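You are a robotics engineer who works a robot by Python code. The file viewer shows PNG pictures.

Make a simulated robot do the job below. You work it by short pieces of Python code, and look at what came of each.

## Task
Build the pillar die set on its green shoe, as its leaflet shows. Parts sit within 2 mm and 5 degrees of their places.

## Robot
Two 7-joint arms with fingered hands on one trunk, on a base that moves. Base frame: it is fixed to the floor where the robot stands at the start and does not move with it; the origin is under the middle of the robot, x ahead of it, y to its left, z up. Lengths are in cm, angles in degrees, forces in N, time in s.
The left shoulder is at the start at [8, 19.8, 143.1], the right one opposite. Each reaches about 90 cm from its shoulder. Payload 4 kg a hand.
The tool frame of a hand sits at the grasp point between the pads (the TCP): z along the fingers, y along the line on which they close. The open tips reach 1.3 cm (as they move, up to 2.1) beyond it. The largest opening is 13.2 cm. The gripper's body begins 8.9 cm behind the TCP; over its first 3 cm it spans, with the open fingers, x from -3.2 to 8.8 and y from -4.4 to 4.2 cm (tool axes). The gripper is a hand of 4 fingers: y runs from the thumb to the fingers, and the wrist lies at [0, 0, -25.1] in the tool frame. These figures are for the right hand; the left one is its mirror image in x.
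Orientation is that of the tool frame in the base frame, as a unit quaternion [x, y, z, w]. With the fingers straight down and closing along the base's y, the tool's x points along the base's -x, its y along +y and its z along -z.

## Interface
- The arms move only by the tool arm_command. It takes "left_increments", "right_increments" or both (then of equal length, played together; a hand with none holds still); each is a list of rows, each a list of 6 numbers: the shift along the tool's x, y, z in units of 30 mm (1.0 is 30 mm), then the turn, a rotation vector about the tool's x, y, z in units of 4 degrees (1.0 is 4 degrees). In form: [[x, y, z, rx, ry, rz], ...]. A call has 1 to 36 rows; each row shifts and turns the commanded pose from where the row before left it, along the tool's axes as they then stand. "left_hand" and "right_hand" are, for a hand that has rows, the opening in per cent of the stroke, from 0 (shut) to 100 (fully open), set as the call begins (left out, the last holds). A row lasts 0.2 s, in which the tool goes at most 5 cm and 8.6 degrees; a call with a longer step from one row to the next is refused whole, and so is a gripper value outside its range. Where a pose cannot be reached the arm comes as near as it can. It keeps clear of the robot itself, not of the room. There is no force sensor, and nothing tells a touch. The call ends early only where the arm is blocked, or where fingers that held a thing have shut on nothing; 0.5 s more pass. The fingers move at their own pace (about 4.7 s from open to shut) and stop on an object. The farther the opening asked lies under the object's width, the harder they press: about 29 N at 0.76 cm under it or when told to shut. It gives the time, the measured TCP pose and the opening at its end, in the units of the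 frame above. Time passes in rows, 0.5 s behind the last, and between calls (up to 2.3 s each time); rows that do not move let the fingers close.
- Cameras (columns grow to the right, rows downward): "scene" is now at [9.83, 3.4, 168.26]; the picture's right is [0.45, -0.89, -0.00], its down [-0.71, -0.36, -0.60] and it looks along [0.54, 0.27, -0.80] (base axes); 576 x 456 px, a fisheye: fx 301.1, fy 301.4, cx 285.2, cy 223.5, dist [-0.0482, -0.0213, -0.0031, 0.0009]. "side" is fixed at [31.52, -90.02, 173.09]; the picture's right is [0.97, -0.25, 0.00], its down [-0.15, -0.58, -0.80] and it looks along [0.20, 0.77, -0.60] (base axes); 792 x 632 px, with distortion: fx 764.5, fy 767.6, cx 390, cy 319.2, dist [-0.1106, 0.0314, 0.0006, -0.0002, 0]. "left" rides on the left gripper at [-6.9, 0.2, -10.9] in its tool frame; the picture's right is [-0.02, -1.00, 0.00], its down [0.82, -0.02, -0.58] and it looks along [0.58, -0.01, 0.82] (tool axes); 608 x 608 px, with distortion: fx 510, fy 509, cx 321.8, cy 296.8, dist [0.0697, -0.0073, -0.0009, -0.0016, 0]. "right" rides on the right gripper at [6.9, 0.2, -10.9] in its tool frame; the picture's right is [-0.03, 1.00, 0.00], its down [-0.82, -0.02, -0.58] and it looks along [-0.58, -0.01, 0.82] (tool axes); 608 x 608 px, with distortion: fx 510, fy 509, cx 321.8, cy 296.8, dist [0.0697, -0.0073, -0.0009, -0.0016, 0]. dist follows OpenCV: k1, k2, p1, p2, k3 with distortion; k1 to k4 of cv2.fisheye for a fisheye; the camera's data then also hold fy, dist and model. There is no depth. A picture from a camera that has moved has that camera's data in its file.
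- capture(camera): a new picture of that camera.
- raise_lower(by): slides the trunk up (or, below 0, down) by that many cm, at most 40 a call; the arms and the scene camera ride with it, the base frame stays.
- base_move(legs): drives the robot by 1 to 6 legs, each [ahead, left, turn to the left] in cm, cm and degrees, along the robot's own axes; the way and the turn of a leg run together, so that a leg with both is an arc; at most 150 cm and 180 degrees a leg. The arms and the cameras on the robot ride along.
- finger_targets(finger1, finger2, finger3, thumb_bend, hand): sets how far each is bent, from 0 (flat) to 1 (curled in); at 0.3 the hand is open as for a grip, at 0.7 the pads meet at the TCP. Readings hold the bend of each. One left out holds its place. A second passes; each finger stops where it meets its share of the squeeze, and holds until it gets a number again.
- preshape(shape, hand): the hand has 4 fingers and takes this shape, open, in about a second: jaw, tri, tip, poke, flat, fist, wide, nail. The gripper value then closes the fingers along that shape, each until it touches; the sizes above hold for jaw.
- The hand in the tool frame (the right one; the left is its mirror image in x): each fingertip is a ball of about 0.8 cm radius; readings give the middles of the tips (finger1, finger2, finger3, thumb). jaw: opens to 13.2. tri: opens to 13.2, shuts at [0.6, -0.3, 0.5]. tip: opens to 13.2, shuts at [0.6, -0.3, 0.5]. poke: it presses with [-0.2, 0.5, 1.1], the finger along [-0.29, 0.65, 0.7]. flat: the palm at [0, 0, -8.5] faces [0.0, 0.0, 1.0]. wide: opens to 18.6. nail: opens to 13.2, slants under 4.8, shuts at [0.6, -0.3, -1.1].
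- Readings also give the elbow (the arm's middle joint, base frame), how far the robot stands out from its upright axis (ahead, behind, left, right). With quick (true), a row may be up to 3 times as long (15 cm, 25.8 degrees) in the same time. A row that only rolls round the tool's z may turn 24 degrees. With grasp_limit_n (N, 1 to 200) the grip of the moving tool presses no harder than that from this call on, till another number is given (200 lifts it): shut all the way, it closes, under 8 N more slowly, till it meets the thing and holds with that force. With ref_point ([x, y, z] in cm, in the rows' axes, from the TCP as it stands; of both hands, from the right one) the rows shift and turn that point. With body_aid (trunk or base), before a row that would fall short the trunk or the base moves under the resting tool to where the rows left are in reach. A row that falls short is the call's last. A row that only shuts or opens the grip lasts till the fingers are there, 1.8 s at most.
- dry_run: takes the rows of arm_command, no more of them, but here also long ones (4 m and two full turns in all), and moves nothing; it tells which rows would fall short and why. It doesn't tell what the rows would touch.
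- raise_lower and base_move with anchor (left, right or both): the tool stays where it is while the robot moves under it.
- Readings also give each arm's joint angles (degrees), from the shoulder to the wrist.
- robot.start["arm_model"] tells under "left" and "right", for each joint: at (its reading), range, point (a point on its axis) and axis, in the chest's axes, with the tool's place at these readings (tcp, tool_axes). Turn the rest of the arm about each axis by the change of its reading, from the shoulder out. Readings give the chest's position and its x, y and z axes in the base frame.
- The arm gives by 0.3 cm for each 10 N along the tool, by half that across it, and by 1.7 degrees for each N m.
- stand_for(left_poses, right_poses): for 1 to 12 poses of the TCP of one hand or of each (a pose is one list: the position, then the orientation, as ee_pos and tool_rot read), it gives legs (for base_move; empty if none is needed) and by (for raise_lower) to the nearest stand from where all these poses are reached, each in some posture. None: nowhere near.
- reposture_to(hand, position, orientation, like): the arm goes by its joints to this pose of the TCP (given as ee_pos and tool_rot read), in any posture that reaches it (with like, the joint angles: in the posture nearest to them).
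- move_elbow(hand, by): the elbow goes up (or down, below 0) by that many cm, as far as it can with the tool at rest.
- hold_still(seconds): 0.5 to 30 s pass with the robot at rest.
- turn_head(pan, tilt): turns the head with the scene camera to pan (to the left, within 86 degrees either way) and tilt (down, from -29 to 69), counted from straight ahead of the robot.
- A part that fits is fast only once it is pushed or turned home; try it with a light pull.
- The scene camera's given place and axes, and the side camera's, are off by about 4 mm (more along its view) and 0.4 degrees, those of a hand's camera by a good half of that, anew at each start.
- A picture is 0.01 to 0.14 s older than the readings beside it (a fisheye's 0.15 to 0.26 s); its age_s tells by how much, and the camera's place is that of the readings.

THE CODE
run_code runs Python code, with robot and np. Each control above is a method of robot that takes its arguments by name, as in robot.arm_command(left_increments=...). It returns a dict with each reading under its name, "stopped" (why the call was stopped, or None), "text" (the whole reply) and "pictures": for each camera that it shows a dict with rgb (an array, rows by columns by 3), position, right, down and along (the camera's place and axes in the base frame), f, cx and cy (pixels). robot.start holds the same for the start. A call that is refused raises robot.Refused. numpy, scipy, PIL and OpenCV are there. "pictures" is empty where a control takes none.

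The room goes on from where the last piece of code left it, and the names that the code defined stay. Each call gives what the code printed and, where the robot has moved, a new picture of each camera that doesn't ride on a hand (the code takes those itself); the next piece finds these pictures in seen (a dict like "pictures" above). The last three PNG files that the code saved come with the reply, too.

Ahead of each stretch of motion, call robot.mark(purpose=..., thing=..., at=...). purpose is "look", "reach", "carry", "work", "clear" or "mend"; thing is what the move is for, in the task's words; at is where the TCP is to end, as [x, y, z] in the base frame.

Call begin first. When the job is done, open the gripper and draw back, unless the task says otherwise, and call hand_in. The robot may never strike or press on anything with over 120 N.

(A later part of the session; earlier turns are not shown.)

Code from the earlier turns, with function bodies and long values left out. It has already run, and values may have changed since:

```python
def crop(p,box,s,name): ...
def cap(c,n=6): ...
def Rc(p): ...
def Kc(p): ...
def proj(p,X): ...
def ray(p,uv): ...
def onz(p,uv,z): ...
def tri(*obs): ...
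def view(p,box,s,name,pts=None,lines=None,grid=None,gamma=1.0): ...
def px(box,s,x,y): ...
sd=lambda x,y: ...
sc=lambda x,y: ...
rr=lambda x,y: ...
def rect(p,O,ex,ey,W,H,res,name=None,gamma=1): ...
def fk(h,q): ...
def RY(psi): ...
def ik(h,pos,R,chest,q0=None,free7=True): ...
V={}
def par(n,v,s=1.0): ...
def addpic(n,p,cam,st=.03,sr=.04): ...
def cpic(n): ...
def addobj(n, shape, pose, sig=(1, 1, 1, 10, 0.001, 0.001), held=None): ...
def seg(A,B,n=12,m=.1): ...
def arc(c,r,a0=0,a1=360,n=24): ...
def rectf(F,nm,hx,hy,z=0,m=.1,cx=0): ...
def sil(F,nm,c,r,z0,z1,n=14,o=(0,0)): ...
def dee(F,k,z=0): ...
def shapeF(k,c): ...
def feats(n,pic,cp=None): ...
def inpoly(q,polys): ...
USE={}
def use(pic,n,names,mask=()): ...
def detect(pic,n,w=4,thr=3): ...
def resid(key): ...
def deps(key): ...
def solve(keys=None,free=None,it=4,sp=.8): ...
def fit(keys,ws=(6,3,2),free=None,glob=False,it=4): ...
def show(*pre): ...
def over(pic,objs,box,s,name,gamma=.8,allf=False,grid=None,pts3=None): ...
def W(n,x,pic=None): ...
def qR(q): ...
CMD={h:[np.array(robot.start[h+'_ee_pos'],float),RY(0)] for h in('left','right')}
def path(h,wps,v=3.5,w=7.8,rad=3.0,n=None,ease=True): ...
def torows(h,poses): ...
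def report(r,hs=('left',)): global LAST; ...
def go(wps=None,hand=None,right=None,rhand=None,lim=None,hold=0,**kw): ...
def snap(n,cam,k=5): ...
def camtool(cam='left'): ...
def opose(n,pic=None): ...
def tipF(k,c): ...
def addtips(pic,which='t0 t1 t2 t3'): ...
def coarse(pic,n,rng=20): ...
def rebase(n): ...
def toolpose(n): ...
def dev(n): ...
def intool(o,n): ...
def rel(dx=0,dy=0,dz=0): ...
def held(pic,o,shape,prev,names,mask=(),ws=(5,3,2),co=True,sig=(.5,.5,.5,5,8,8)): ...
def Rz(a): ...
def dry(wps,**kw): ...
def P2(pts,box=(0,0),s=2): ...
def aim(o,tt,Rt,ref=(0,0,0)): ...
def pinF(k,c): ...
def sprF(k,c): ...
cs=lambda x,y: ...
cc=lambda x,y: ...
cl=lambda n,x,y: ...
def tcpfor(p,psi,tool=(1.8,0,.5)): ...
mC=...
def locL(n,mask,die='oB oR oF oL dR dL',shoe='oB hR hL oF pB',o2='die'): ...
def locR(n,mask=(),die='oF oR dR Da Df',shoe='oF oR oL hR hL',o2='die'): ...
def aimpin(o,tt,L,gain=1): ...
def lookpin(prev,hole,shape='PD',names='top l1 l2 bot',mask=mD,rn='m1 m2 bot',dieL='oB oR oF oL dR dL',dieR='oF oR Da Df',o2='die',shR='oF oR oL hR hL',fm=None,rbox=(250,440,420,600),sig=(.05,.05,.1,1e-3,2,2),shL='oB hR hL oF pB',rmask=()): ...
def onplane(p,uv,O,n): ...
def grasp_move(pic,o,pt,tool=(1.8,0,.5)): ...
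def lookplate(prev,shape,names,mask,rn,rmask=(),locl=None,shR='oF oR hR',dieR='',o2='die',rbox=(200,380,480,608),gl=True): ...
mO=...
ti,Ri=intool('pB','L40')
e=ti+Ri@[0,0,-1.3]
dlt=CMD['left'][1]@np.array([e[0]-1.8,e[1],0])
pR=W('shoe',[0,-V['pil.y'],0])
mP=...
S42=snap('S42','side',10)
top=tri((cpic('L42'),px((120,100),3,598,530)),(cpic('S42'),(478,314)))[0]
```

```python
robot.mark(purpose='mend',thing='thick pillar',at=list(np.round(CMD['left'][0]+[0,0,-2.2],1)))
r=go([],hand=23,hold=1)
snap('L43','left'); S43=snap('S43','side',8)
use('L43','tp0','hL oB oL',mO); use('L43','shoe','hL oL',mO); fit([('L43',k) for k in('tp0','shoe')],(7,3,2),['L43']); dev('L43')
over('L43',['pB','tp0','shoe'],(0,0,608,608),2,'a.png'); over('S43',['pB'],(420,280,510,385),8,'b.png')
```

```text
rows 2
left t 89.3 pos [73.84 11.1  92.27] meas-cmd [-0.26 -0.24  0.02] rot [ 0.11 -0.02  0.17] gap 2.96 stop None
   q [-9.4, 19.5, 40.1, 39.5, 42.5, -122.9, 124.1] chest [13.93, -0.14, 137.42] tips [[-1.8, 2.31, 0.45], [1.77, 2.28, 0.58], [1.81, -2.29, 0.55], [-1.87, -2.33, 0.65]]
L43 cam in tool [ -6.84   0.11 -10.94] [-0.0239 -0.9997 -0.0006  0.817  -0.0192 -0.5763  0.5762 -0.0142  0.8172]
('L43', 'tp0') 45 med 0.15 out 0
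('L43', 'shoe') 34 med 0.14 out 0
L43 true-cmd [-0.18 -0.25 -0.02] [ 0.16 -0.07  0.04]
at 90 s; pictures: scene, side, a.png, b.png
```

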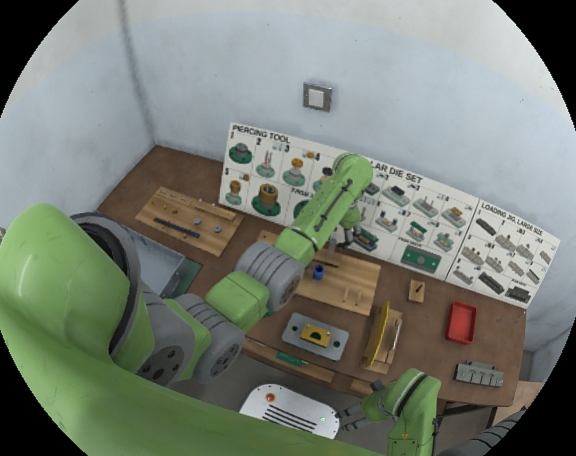

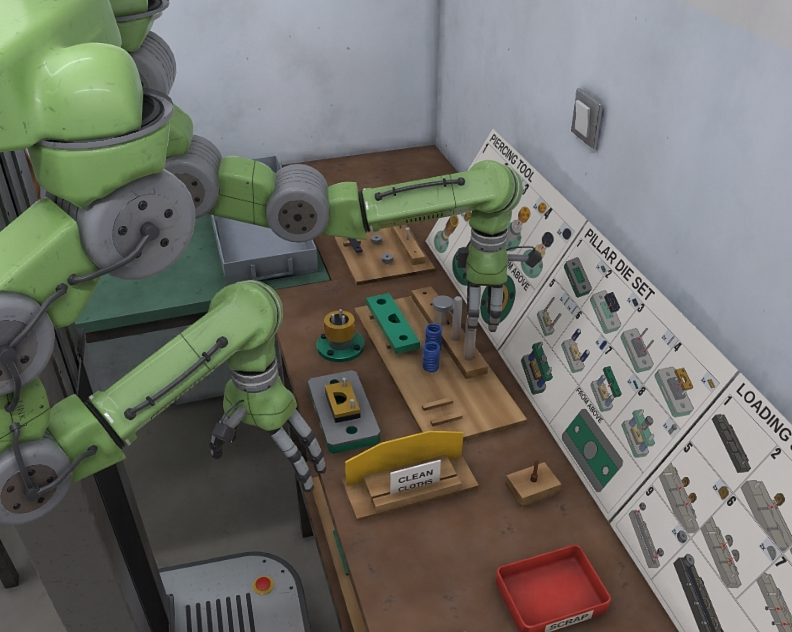

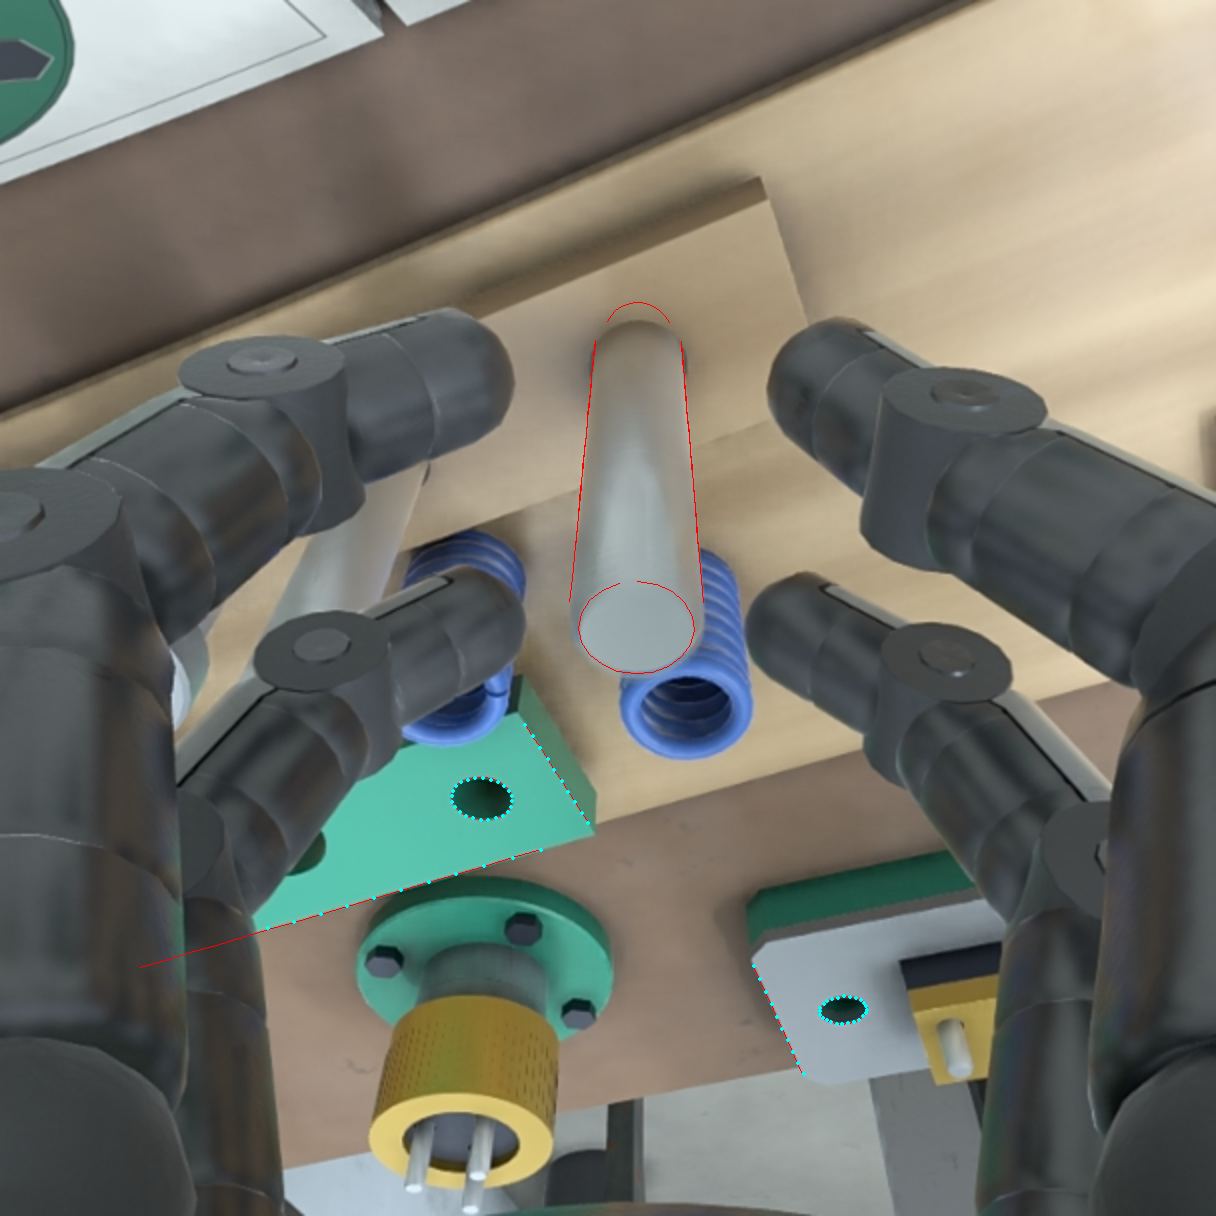

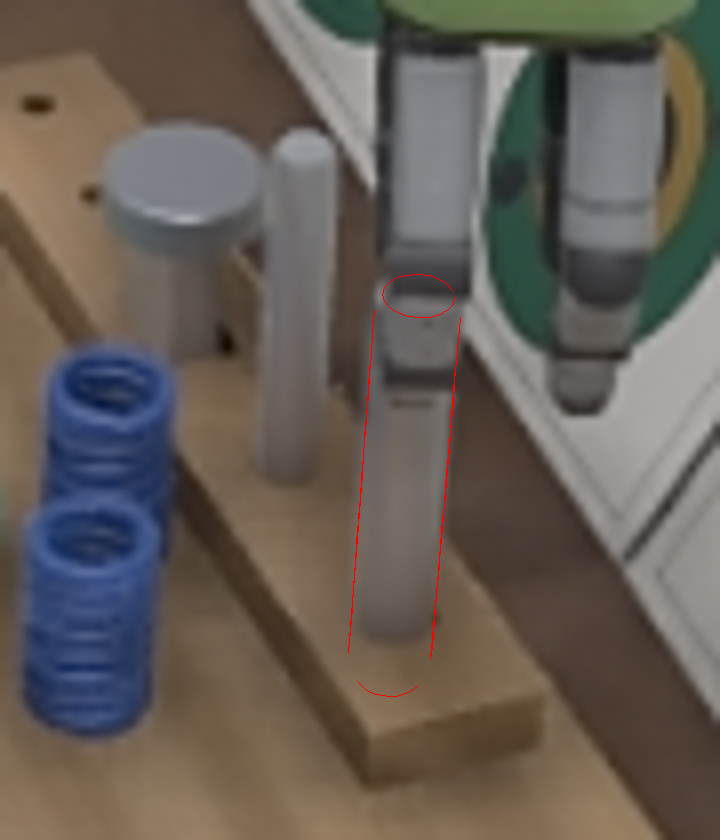

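```python
addobj('pB2','PB',[V['pB.'+k] for k in 'xyza'],sig=(.2,.2,.01,1e-3,.1,.1)); use('L43','pB2','top s1 s2'); fit([('L43','pB2')],(3,2),['pB2']); show('pB2')
r=go([grasp_move('L43','pB2',[0,0,-2.3])],v=.8)
def pilook(n,prev,shape='PB',mask=(),sig=(.2,.2,.01,1e-3,.5,.5)):
    snap(n,'left'); use(n,'tp0','hL oB oL',mO+mC); use(n,'shoe','hL oL',mO+mC); fit([(n,k) for k in('tp0','shoe')],(7,3,2),[n]); dev(n)
    held(n,'h'+n,shape,prev,'top s1 s2',mask,sig=sig,co=False,ws=(7,4,2)); over(n,['h'+n],(120,100,520,440),3,'a.png'); ti,Ri=intool('h'+n,n); e=ti+Ri@[0,0,-(.5-ti[2])]; print('at tips',e); return e
e=pilook('L44','pB2')
```

```text
('L43', 'pB2') 44 med 0.30 out 3
pB2 x=72.316(0.01) y=11.628(0.01) z=91.825(0.01) a=0.000(0.00) i=-0.020(0.08) j=0.028(0.10)
rows 3
left t 90.6 pos [73.8  11.04 90.13] meas-cmd [-0.41 -0.28  0.08] rot [0.24 0.08 0.28] gap 2.91 stop None
   q [-9.3, 20.5, 36.6, 38.9, 39.8, -118.2, 121.5] chest [13.98, -0.15, 137.42] tips [[-1.8, 2.31, 0.45], [1.77, 2.28, 0.58], [1.81, -2.29, 0.55], [-1.87, -2.33, 0.65]]
L44 cam in tool [ -6.9    0.27 -10.86] [-0.0226 -0.9997 -0.002   0.8167 -0.0173 -0.5769  0.5767 -0.0147  0.8168]
('L44', 'tp0') 41 med 0.13 out 0
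('L44', 'shoe') 34 med 0.13 out 0
L44 true-cmd [-0.24 -0.19 -0.12] [0.17 0.05 0.07]
('L44', 'hL44') 47 med 0.12 out 2
hL44 x=72.221(0.01) y=11.661(0.01) z=91.825(0.01) a=0.000(0.00) i=-0.068(0.13) j=0.210(0.33)
in tool [ 1.83 -0.02 -1.89]
at tips [ 1.83 -0.04  0.5 ]
at 91 s; pictures: scene, side, a.png
```

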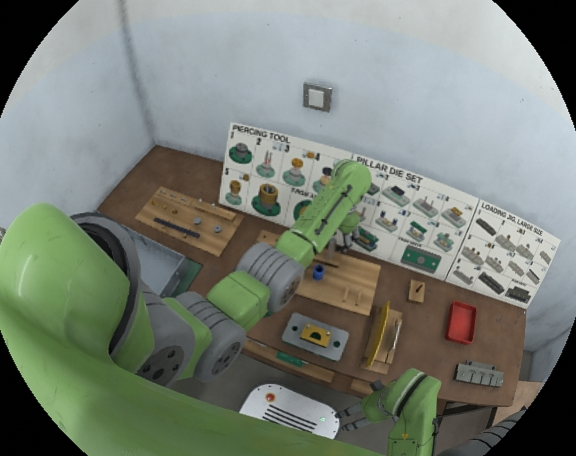

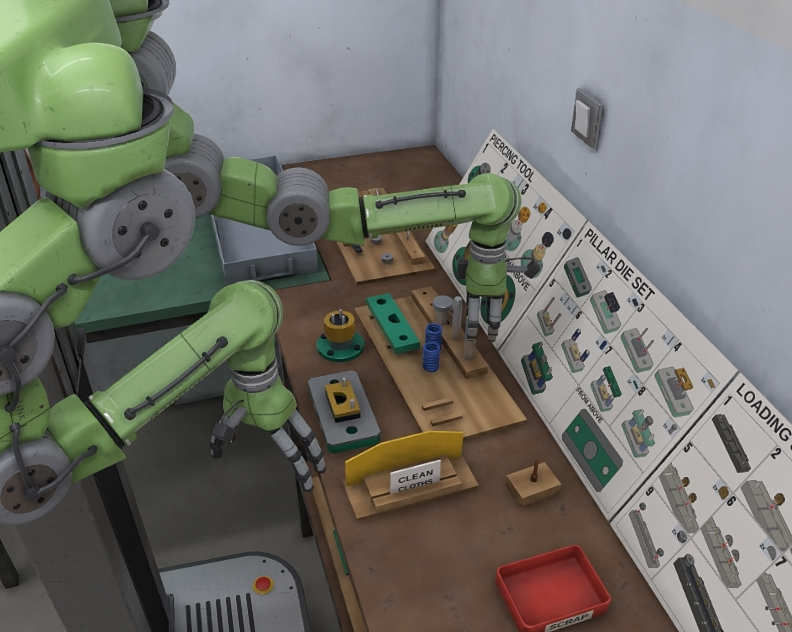

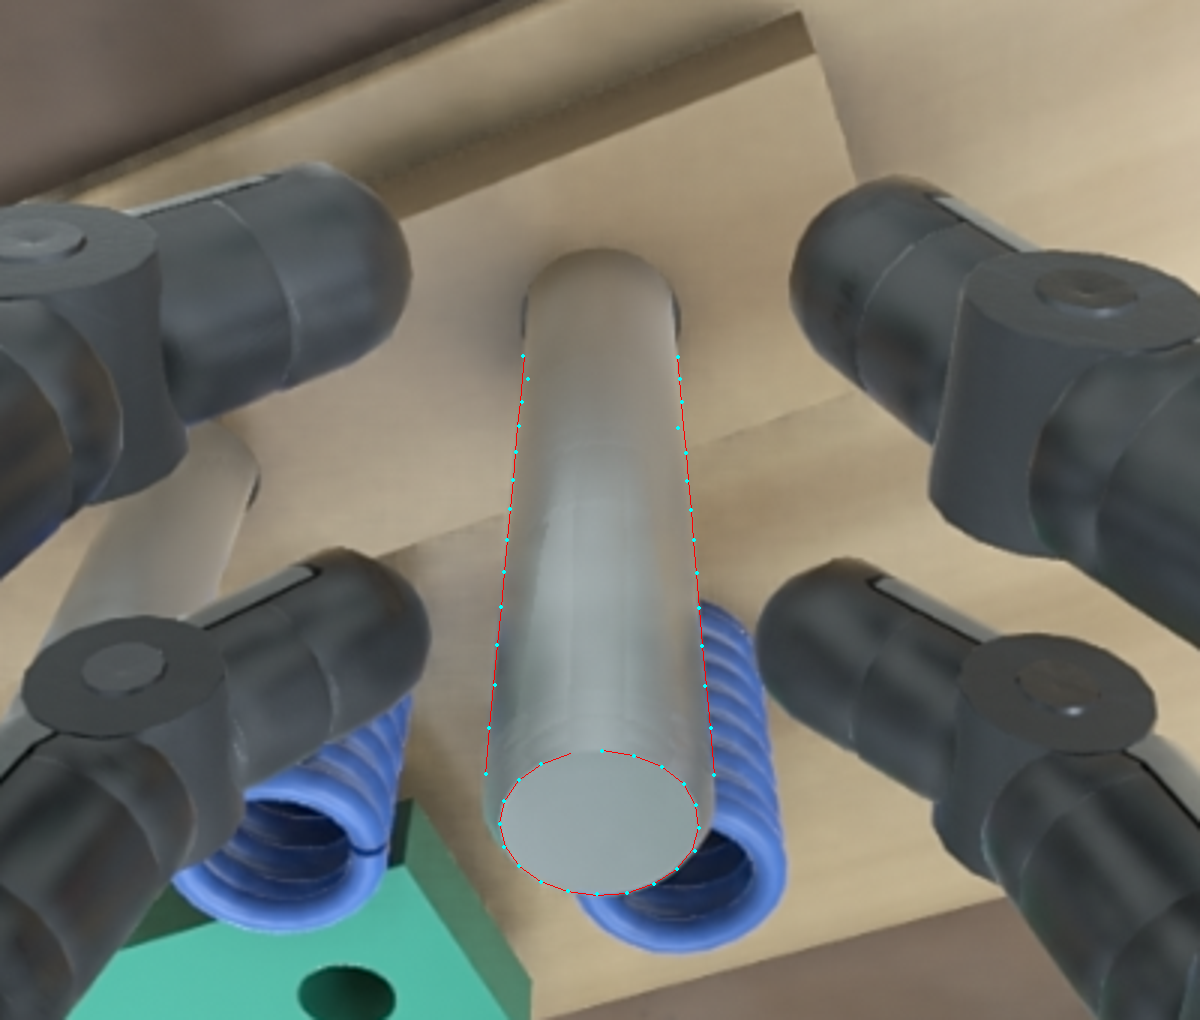

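```python
r=go([],hand=10,lim=8,hold=4); print(r['left_bend'])
e=pilook('L45','pB2',mask=mP,sig=(.3,.3,.2,1e-3,2,2))
```

```text
rows 5
left t 92.5 pos [73.92 11.21 90.14] meas-cmd [-0.29 -0.11  0.09] rot [0.24 0.08 0.17] gap 1.36 stop None
   q [-9.3, 20.7, 36.6, 38.9, 39.8, -118.3, 121.4] chest [13.95, -0.16, 137.42] tips [[-1.78, 1.43, 0.48], [1.85, 1.62, 0.67], [1.83, -1.66, 0.62], [-1.82, -1.54, 0.51]]
[0.66, 0.65, 0.65, 0.65]
L45 cam in tool [ -6.93   0.22 -10.92] [-0.0255 -0.9997 -0.0009  0.8167 -0.0204 -0.5767  0.5764 -0.0155  0.817 ]
('L45', 'tp0') 41 med 0.12 out 0
('L45', 'shoe') 34 med 0.11 out 0
L45 true-cmd [-0.18 -0.14 -0.05] [0.22 0.04 0.12]
('L45', 'hL45') 35 med 0.14 out 2
hL45 x=72.336(0.04) y=11.765(0.01) z=91.790(0.04) a=0.000(0.00) i=-0.435(0.18) j=0.919(0.50)
in tool [ 1.79  0.05 -1.78]
at tips [1.82 0.01 0.5 ]
at 93 s; pictures: scene, side, a.png
```

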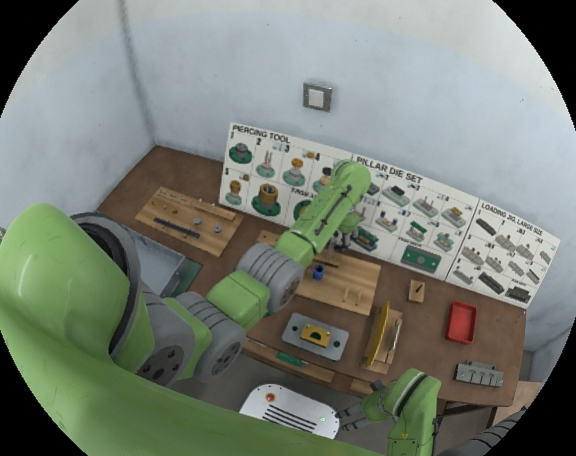

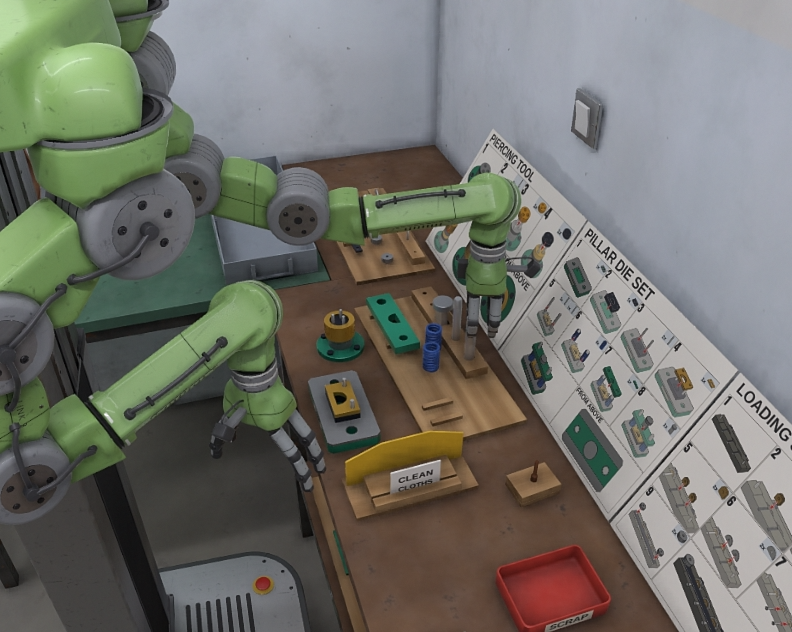

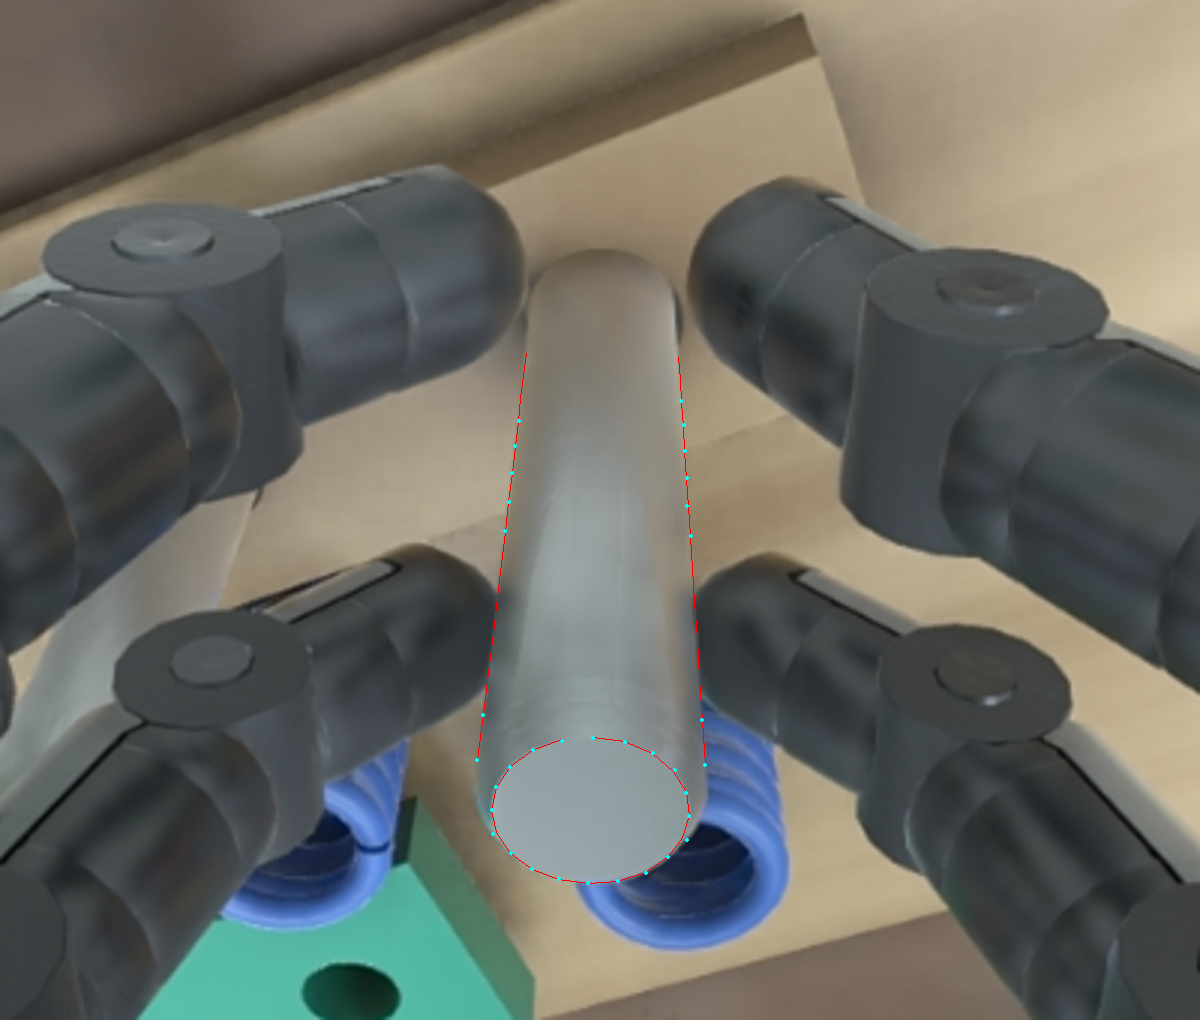

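```python
r=go([rel(0,0,.7)],v=.2); print(r['left_bend'])
e=pilook('L46','hL45',mask=mP,sig=(.3,.3,.5,1e-3,2,2))
```

```text
rows 4
left t 93.8 pos [74.04 10.99 90.4 ] meas-cmd [-0.17 -0.33 -0.35] rot [ 0.11 -0.02  0.17] gap 1.44 stop None
   q [-9.4, 20.3, 37.6, 38.9, 40.4, -119.3, 122.1] chest [14.13, -0.05, 137.4] tips [[-1.78, 1.43, 0.48], [1.75, 1.51, 0.43], [1.87, -1.52, 0.5], [-1.82, -1.54, 0.51]]
[0.66, 0.66, 0.66, 0.65]
L46 cam in tool [ -6.81   0.19 -11.2 ] [-0.0232 -0.9997 -0.0019  0.8159 -0.0179 -0.5779  0.5777 -0.015   0.8161]
('L46', 'tp0') 41 med 0.10 out 0
('L46', 'shoe') 34 med 0.10 out 0
L46 true-cmd [-0.15 -0.25 -0.18] [ 0.12 -0.05  0.04]
('L46', 'hL46') 23 med 0.29 out 3
hL46 x=72.618(0.07) y=11.566(0.03) z=92.647(0.07) a=-0.079(0.00) i=0.278(0.32) j=1.312(0.86)
in tool [ 1.52  0.04 -2.07]
at tips [1.58 0.03 0.5 ]
at 94 s; pictures: scene, side, a.png
```

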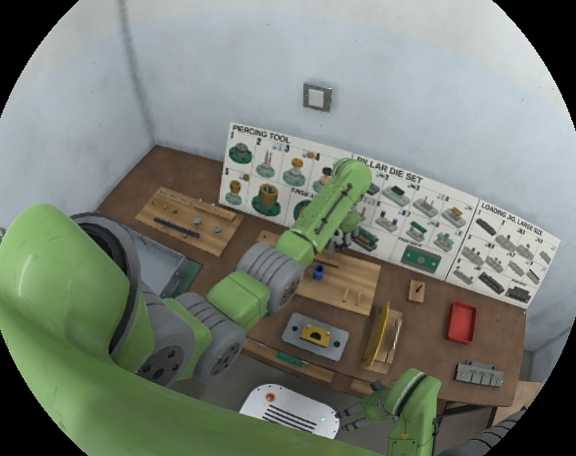

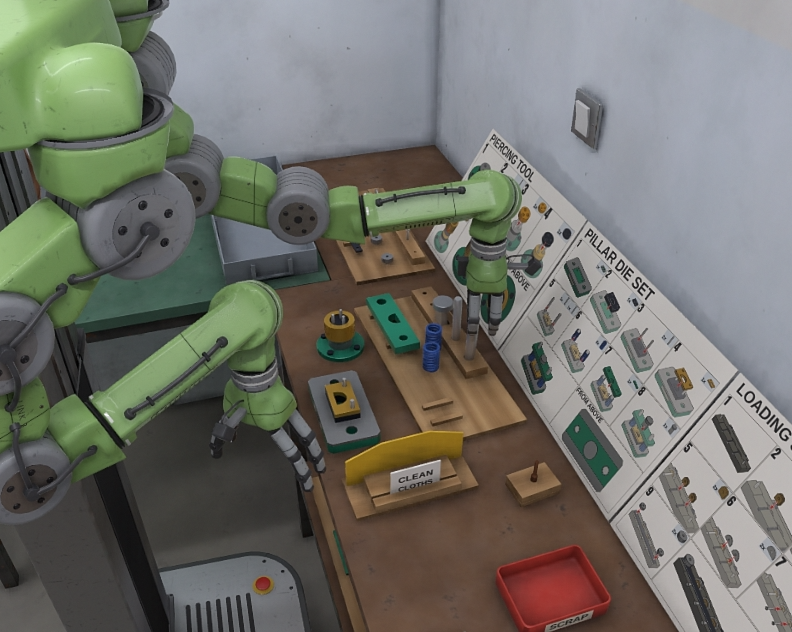

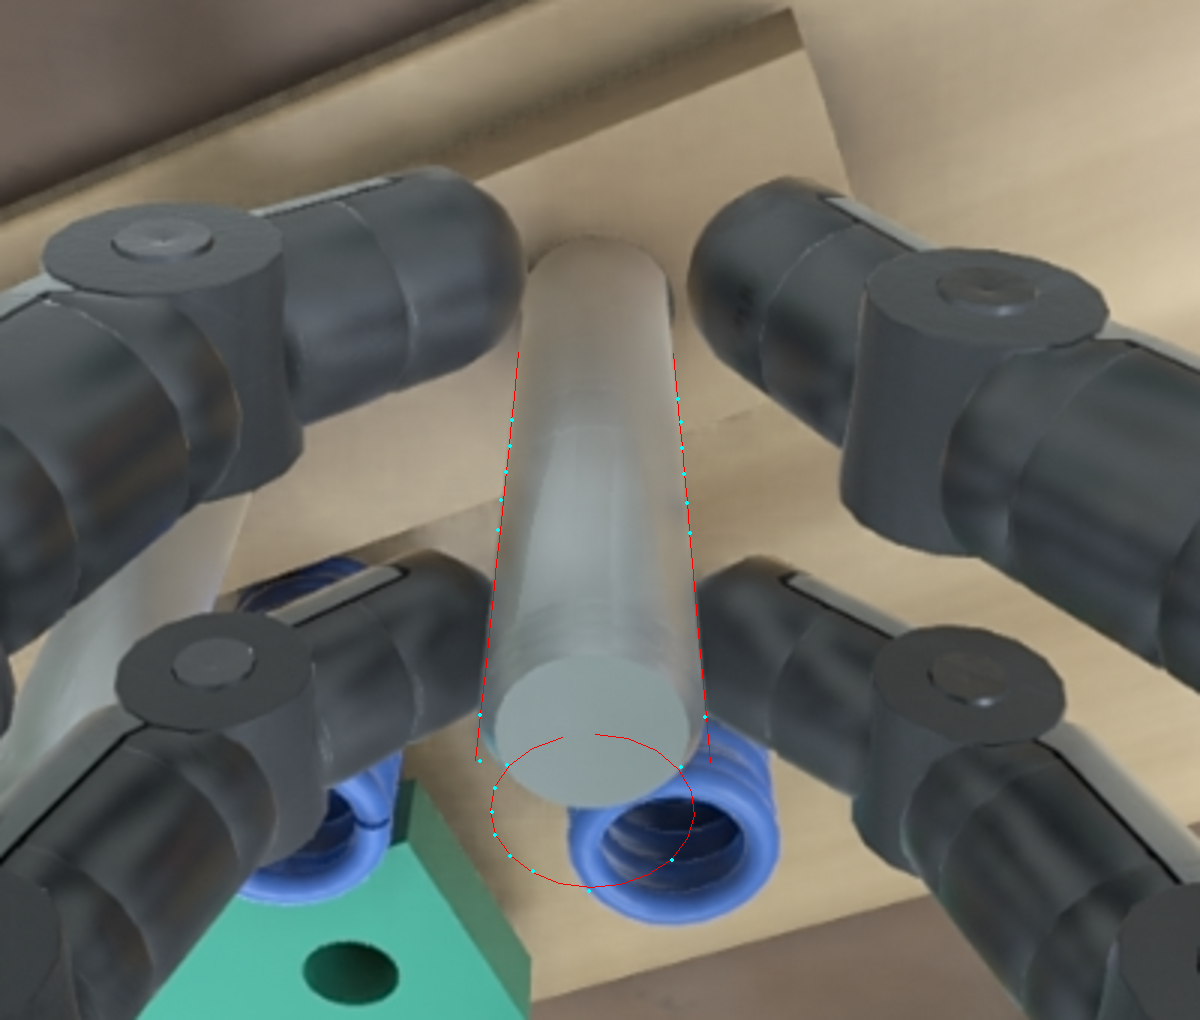

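```python
snap('L47','left'); S47=snap('S47','side',10)
n='L47'; use(n,'tp0','hL oB oL',mO+mC); use(n,'shoe','hL oL',mO+mC); fit([(n,k) for k in('tp0','shoe')],(7,3,2),[n]); dev(n)
for n in('L46','L47'):
    addobj('tmp','PB',[72.65,11.6,91.85,0,.5,2.2]); held(n,'h'+n,'PB','tmp','top s1 s2',mP,sig=(.5,.5,.5,1e-3,3,3),ws=(4,2)); ti,Ri=intool('h'+n,n); print(ti+Ri@[0,0,-(.5-ti[2])],W('h'+n,[0,0,-9.2]))
over('L47',['hL47'],(120,100,520,440),3,'a.png'); over('S47',['hL47'],(420,280,510,385),8,'b.png')
```

```text
L47 cam in tool [ -6.81   0.19 -11.2 ] [-0.0232 -0.9997 -0.0019  0.8159 -0.0179 -0.5779  0.5777 -0.015   0.8161]
('L47', 'tp0') 41 med 0.09 out 0
('L47', 'shoe') 34 med 0.06 out 0
L47 true-cmd [-0.15 -0.25 -0.18] [ 0.12 -0.05  0.04]
shift L46 hL46 [ 1 -4]
('L46', 'hL46') 22 med 0.12 out 3
hL46 x=72.736(0.07) y=11.539(0.02) z=91.838(0.08) a=0.000(0.00) i=0.618(0.36) j=2.690(1.05)
in tool [ 1.4   0.05 -1.26]
[1.48 0.04 0.5 ] [72.3  11.64 82.65]
shift L47 hL47 [ 1 -4]
('L47', 'hL47') 22 med 0.10 out 3
hL47 x=72.735(0.07) y=11.539(0.02) z=91.835(0.08) a=0.000(0.00) i=0.619(0.36) j=2.711(1.05)
in tool [ 1.4   0.05 -1.26]
[1.49 0.04 0.5 ] [72.3  11.64 82.65]
at 94 s; pictures: a.png, b.png
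```

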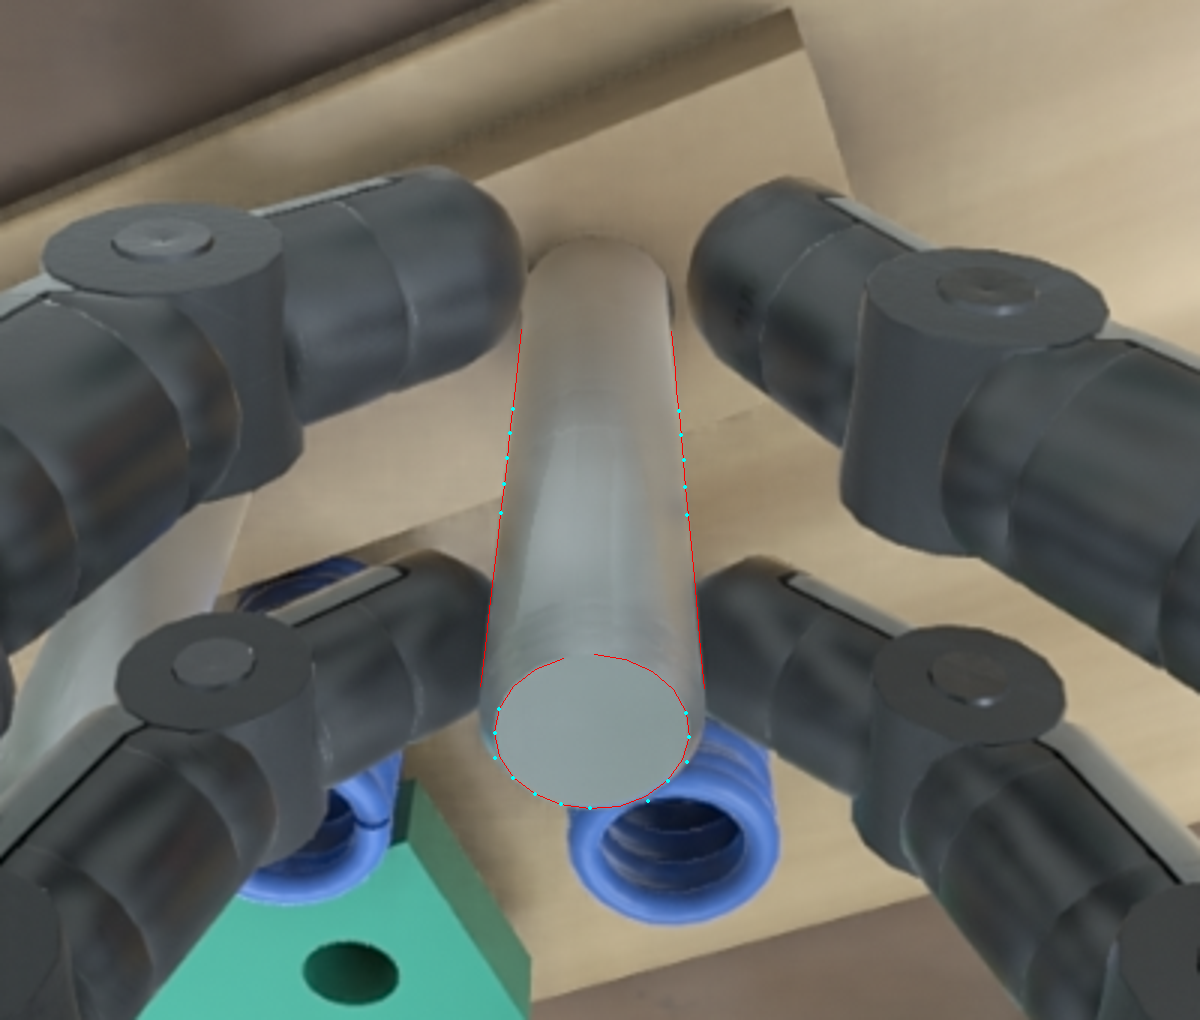

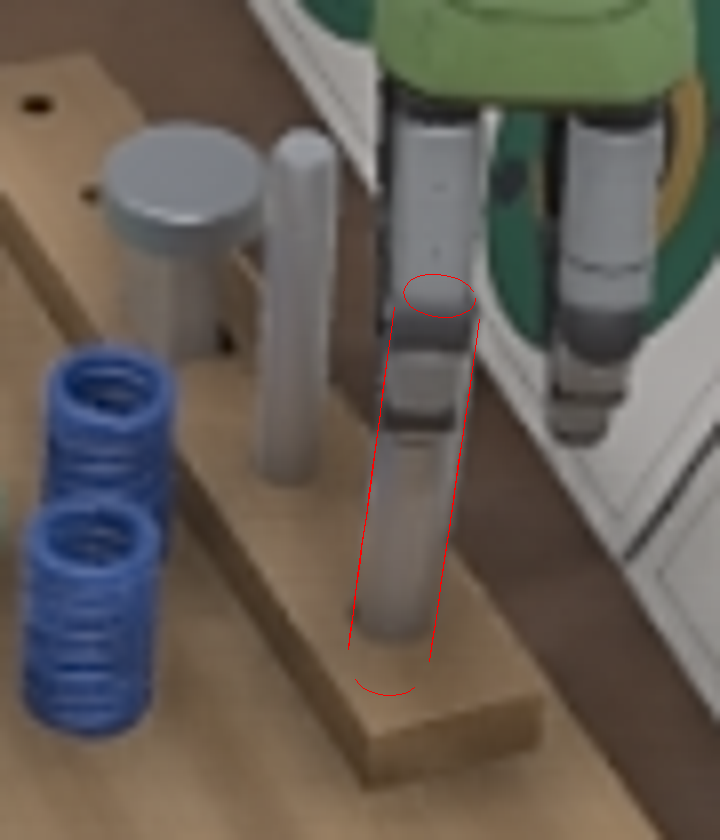

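```python
r=robot.preshape(shape='nail',hand='left'); report(r)
r=go([rel(-.02,.07,-1.55)],v=.1,hand=22,ease=False)
mO2=[P2([(0,400),(540,330),(540,760),(420,830),(290,940),(0,940)]),P2([(730,330),(1216,400),(1216,1216),(1000,1216),(940,900),(730,760)])]
def pilook(n,prev,shape='PB',mask=(),sig=(.2,.2,.01,1e-3,.5,.5),zt=-1.1,co=False):
    snap(n,'left'); use(n,'tp0','hL oB oL',mO2); use(n,'shoe','hL oL',mO2); fit([(n,k) for k in('tp0','shoe')],(7,3,2),[n]); dev(n)
    held(n,'h'+n,shape,prev,'top s1 s2',mask,sig=sig,co=co,ws=(7,4,2)); over(n,['h'+n,'tp0','shoe'],(0,0,608,608),2,'a.png'); ti,Ri=intool('h'+n,n); e=ti+Ri@[0,0,-(zt-ti[2])]; print('at tips',e); return e
e=pilook('L48','pB2')
```

```text
left t 94.7 pos [74.04 11.   90.43] meas-cmd [-0.17 -0.32 -0.32] rot [ 0.11 -0.02  0.17] gap 12.21 stop None
   q [-9.4, 20.4, 37.6, 38.8, 40.5, -119.4, 122.1] chest [14.11, -0.05, 137.4] tips [[-1.85, 7.15, 0.53], [1.82, 6.98, 0.73], [1.78, -7.0, 0.76], [-1.83, -7.23, 0.57]]
rows 16
left t 98.3 pos [74.18 11.05 89.12] meas-cmd [-0.01 -0.34 -0.08] rot [ 0.11 -0.02  0.17] gap 2.86 stop None
   q [-9.3, 21.5, 35.1, 38.2, 38.7, -116.2, 120.2] chest [14.11, -0.05, 137.4] tips [[-1.86, 2.18, -1.16], [1.78, 2.24, -1.12], [1.74, -2.17, -1.12], [-1.76, -2.32, -1.05]]
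L48 cam in tool [ -6.81   0.26 -10.99] [-0.0232 -0.9997  0.0007  0.815  -0.0193 -0.5791  0.579  -0.0129  0.8152]
('L48', 'tp0') 48 med 0.12 out 0
('L48', 'shoe') 34 med 0.13 out 0
L48 true-cmd [-0.03 -0.25 -0.09] [0.26 0.07 0.07]
('L48', 'hL48') 45 med 0.20 out 1
hL48 x=72.293(0.01) y=11.646(0.01) z=91.822(0.01) a=0.000(0.00) i=0.061(0.12) j=0.137(0.33)
in tool [ 1.94 -0.08 -2.71]
at tips [ 1.94 -0.08 -1.1 ]
at 98 s; pictures: scene, side, a.png
```

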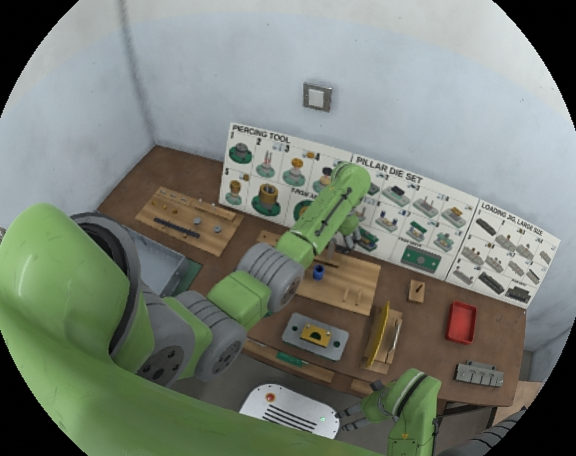

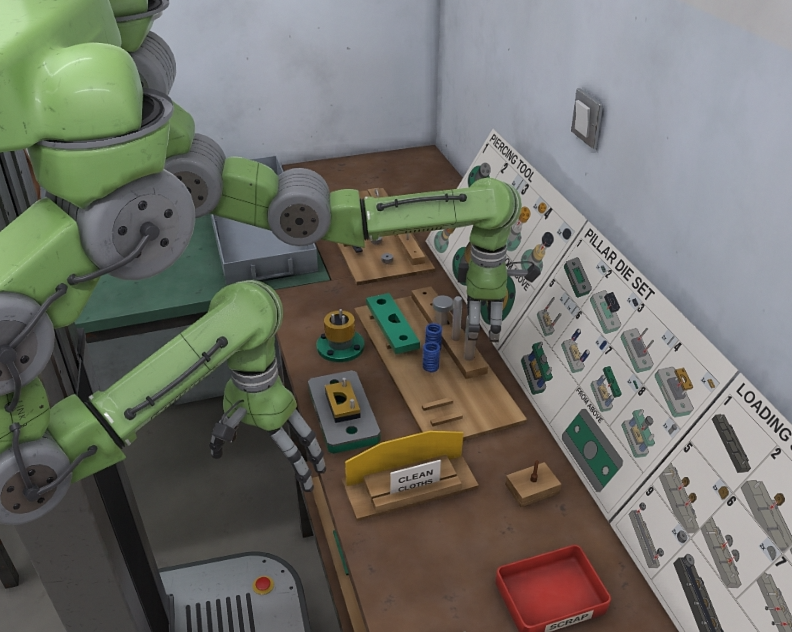

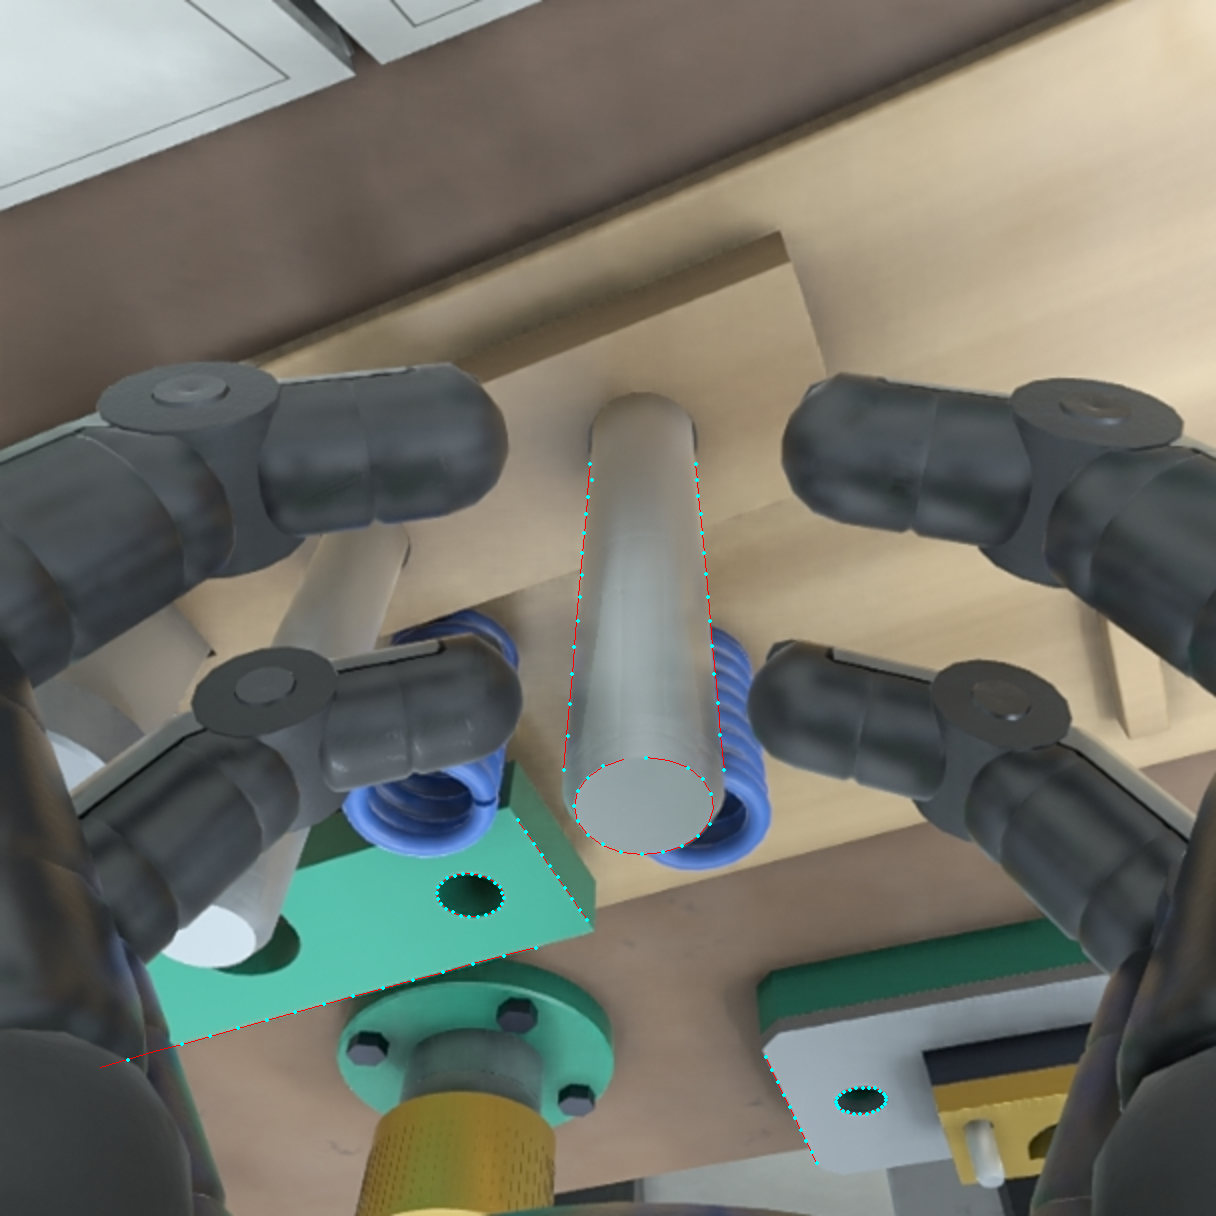

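```python
dlt=CMD['left'][1]@np.array([e[0]-1.82,e[1],0])
r=go([rel(*dlt)],hand=7,lim=24,hold=7); print(r['left_bend'])
mP2=[P2([(540,630),(740,630),(740,755),(540,755)]),P2([(450,350),(610,370),(610,520),(450,530)]),P2([(680,370),(850,370),(850,530),(680,520)])]
e=pilook('L49','pB2',mask=mP2,sig=(.3,.3,.2,1e-3,2,2))
```

```text
rows 8
left t 100.3 pos [73.87 11.   89.41] meas-cmd [-0.18 -0.35  0.21] rot [ 0.11 -0.02  0.17] gap 0.97 stop None
   q [-9.4, 20.8, 35.7, 38.5, 38.9, -116.6, 120.6] chest [13.95, -0.08, 137.48] tips [[-1.83, 1.18, -1.12], [1.81, 1.54, -0.93], [1.74, -1.61, -1.0], [-1.86, -1.33, -1.09]]
[0.73, 0.71, 0.71, 0.57]
L49 cam in tool [ -6.86   0.23 -10.79] [-0.0262 -0.9997  0.0002  0.8163 -0.0215 -0.5773  0.5771 -0.015   0.8165]
('L49', 'tp0') 46 med 0.14 out 0
('L49', 'shoe') 34 med 0.11 out 0
L49 true-cmd [-0.12 -0.24  0.02] [0.18 0.   0.13]
('L49', 'hL49') 24 med 0.20 out 0
hL49 x=72.283(0.06) y=11.634(0.02) z=91.785(0.05) a=0.000(0.00) i=0.197(0.28) j=0.277(0.86)
in tool [ 1.74  0.01 -2.57]
at tips [ 1.74  0.01 -1.1 ]
at 100 s; pictures: scene, side, a.png
```

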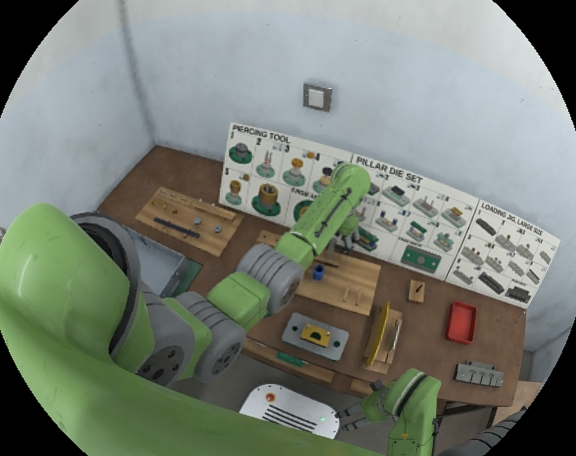

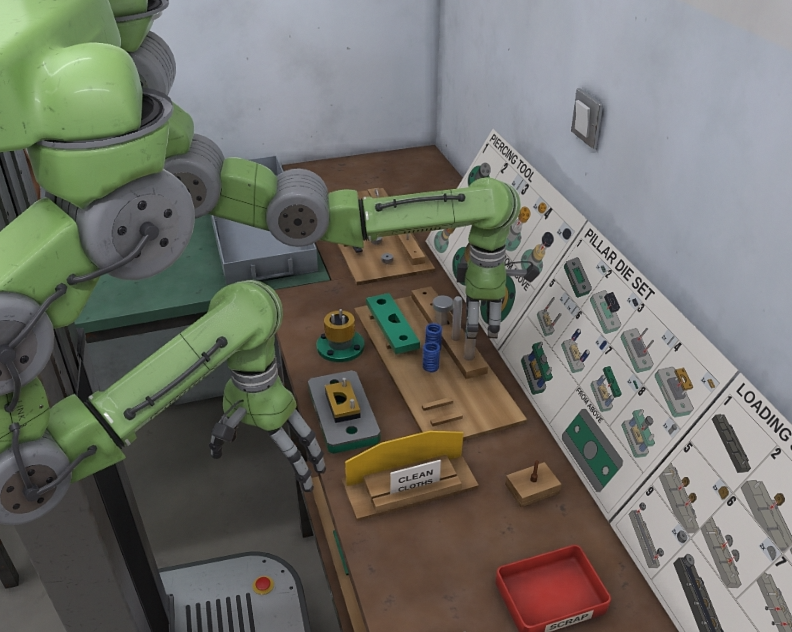

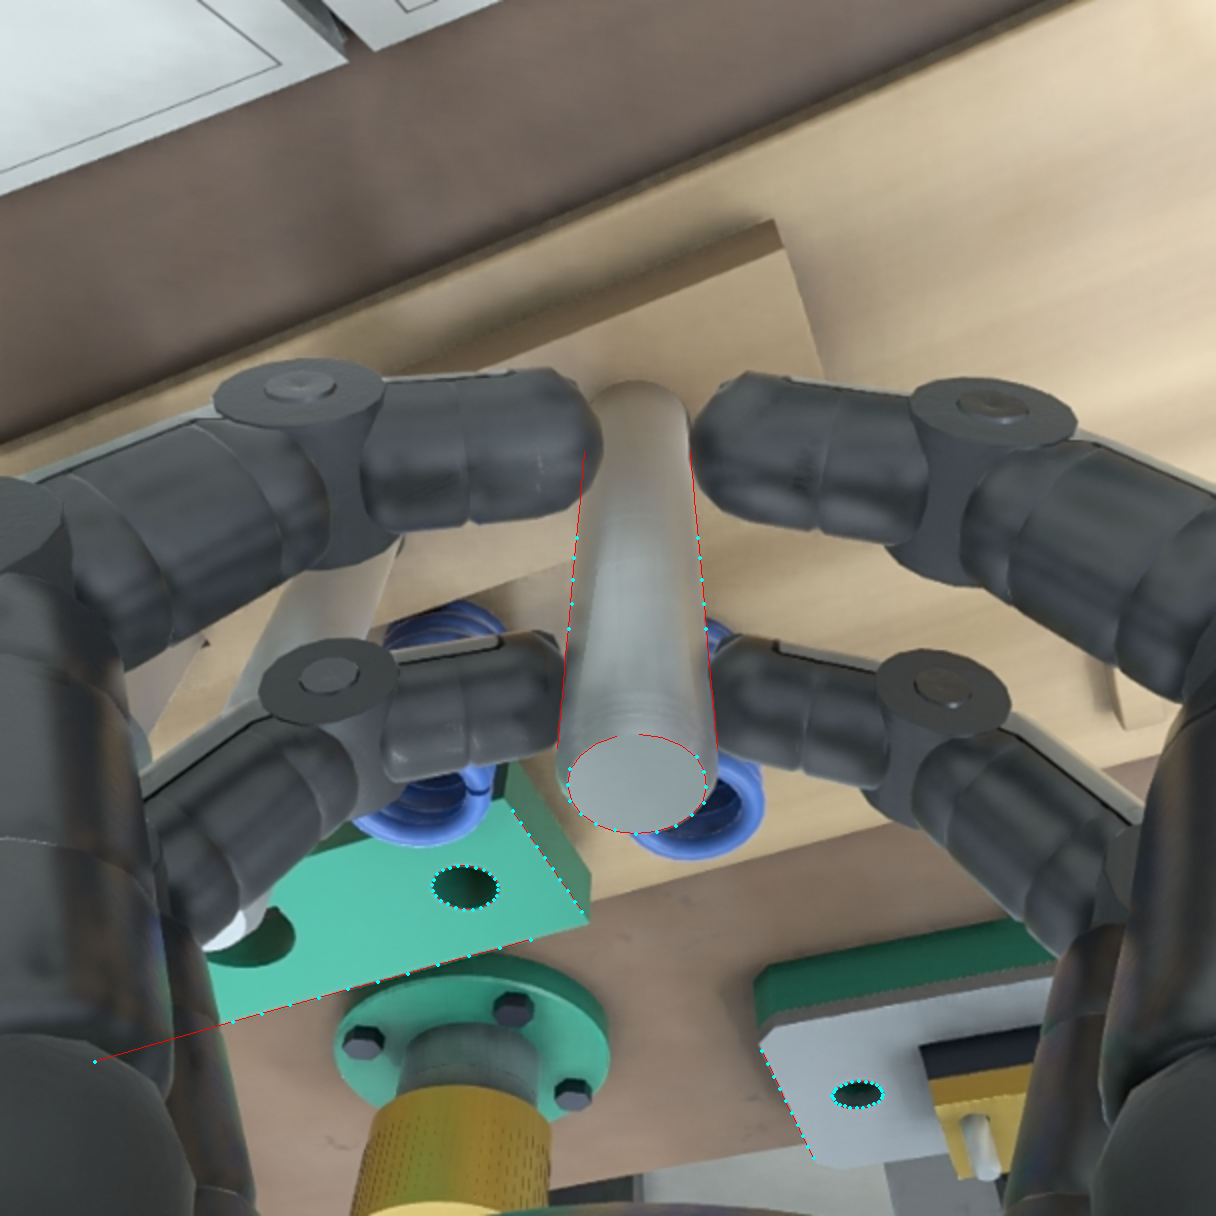

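```python
r=go([rel(0,0,.8)],v=.2); print(r['left_bend'])
e=pilook('L50','hL49',mask=mP2,sig=(.3,.3,.5,1e-3,2,2),co=True)
```

```text
rows 4
left t 101.5 pos [73.93 11.08 89.93] meas-cmd [-0.12 -0.27 -0.07] rot [ 0.1  -0.13  0.17] gap 1.01 stop None
   q [-9.4, 20.4, 36.8, 38.7, 39.5, -117.7, 121.2] chest [13.89, -0.02, 137.43] tips [[-1.83, 1.18, -1.12], [1.81, 1.54, -0.93], [1.7, -1.47, -0.96], [-1.86, -1.33, -1.09]]
[0.73, 0.71, 0.71, 0.57]
L50 cam in tool [ -6.91   0.29 -10.78] [-0.0242 -0.9997 -0.0018  0.8151 -0.0187 -0.5791  0.5789 -0.0155  0.8153]
('L50', 'tp0') 45 med 0.15 out 0
('L50', 'shoe') 34 med 0.09 out 0
L50 true-cmd [-0.07 -0.22 -0.24] [0.14 0.   0.15]
shift L50 hL50 [-1 -4]
('L50', 'hL50') 23 med 0.08 out 2
hL50 x=72.320(0.07) y=11.684(0.02) z=92.211(0.06) a=0.020(0.00) i=0.227(0.34) j=0.491(1.01)
in tool [ 1.75  0.03 -2.45]
at tips [ 1.76  0.03 -1.1 ]
at 102 s; pictures: scene, side, a.png
```

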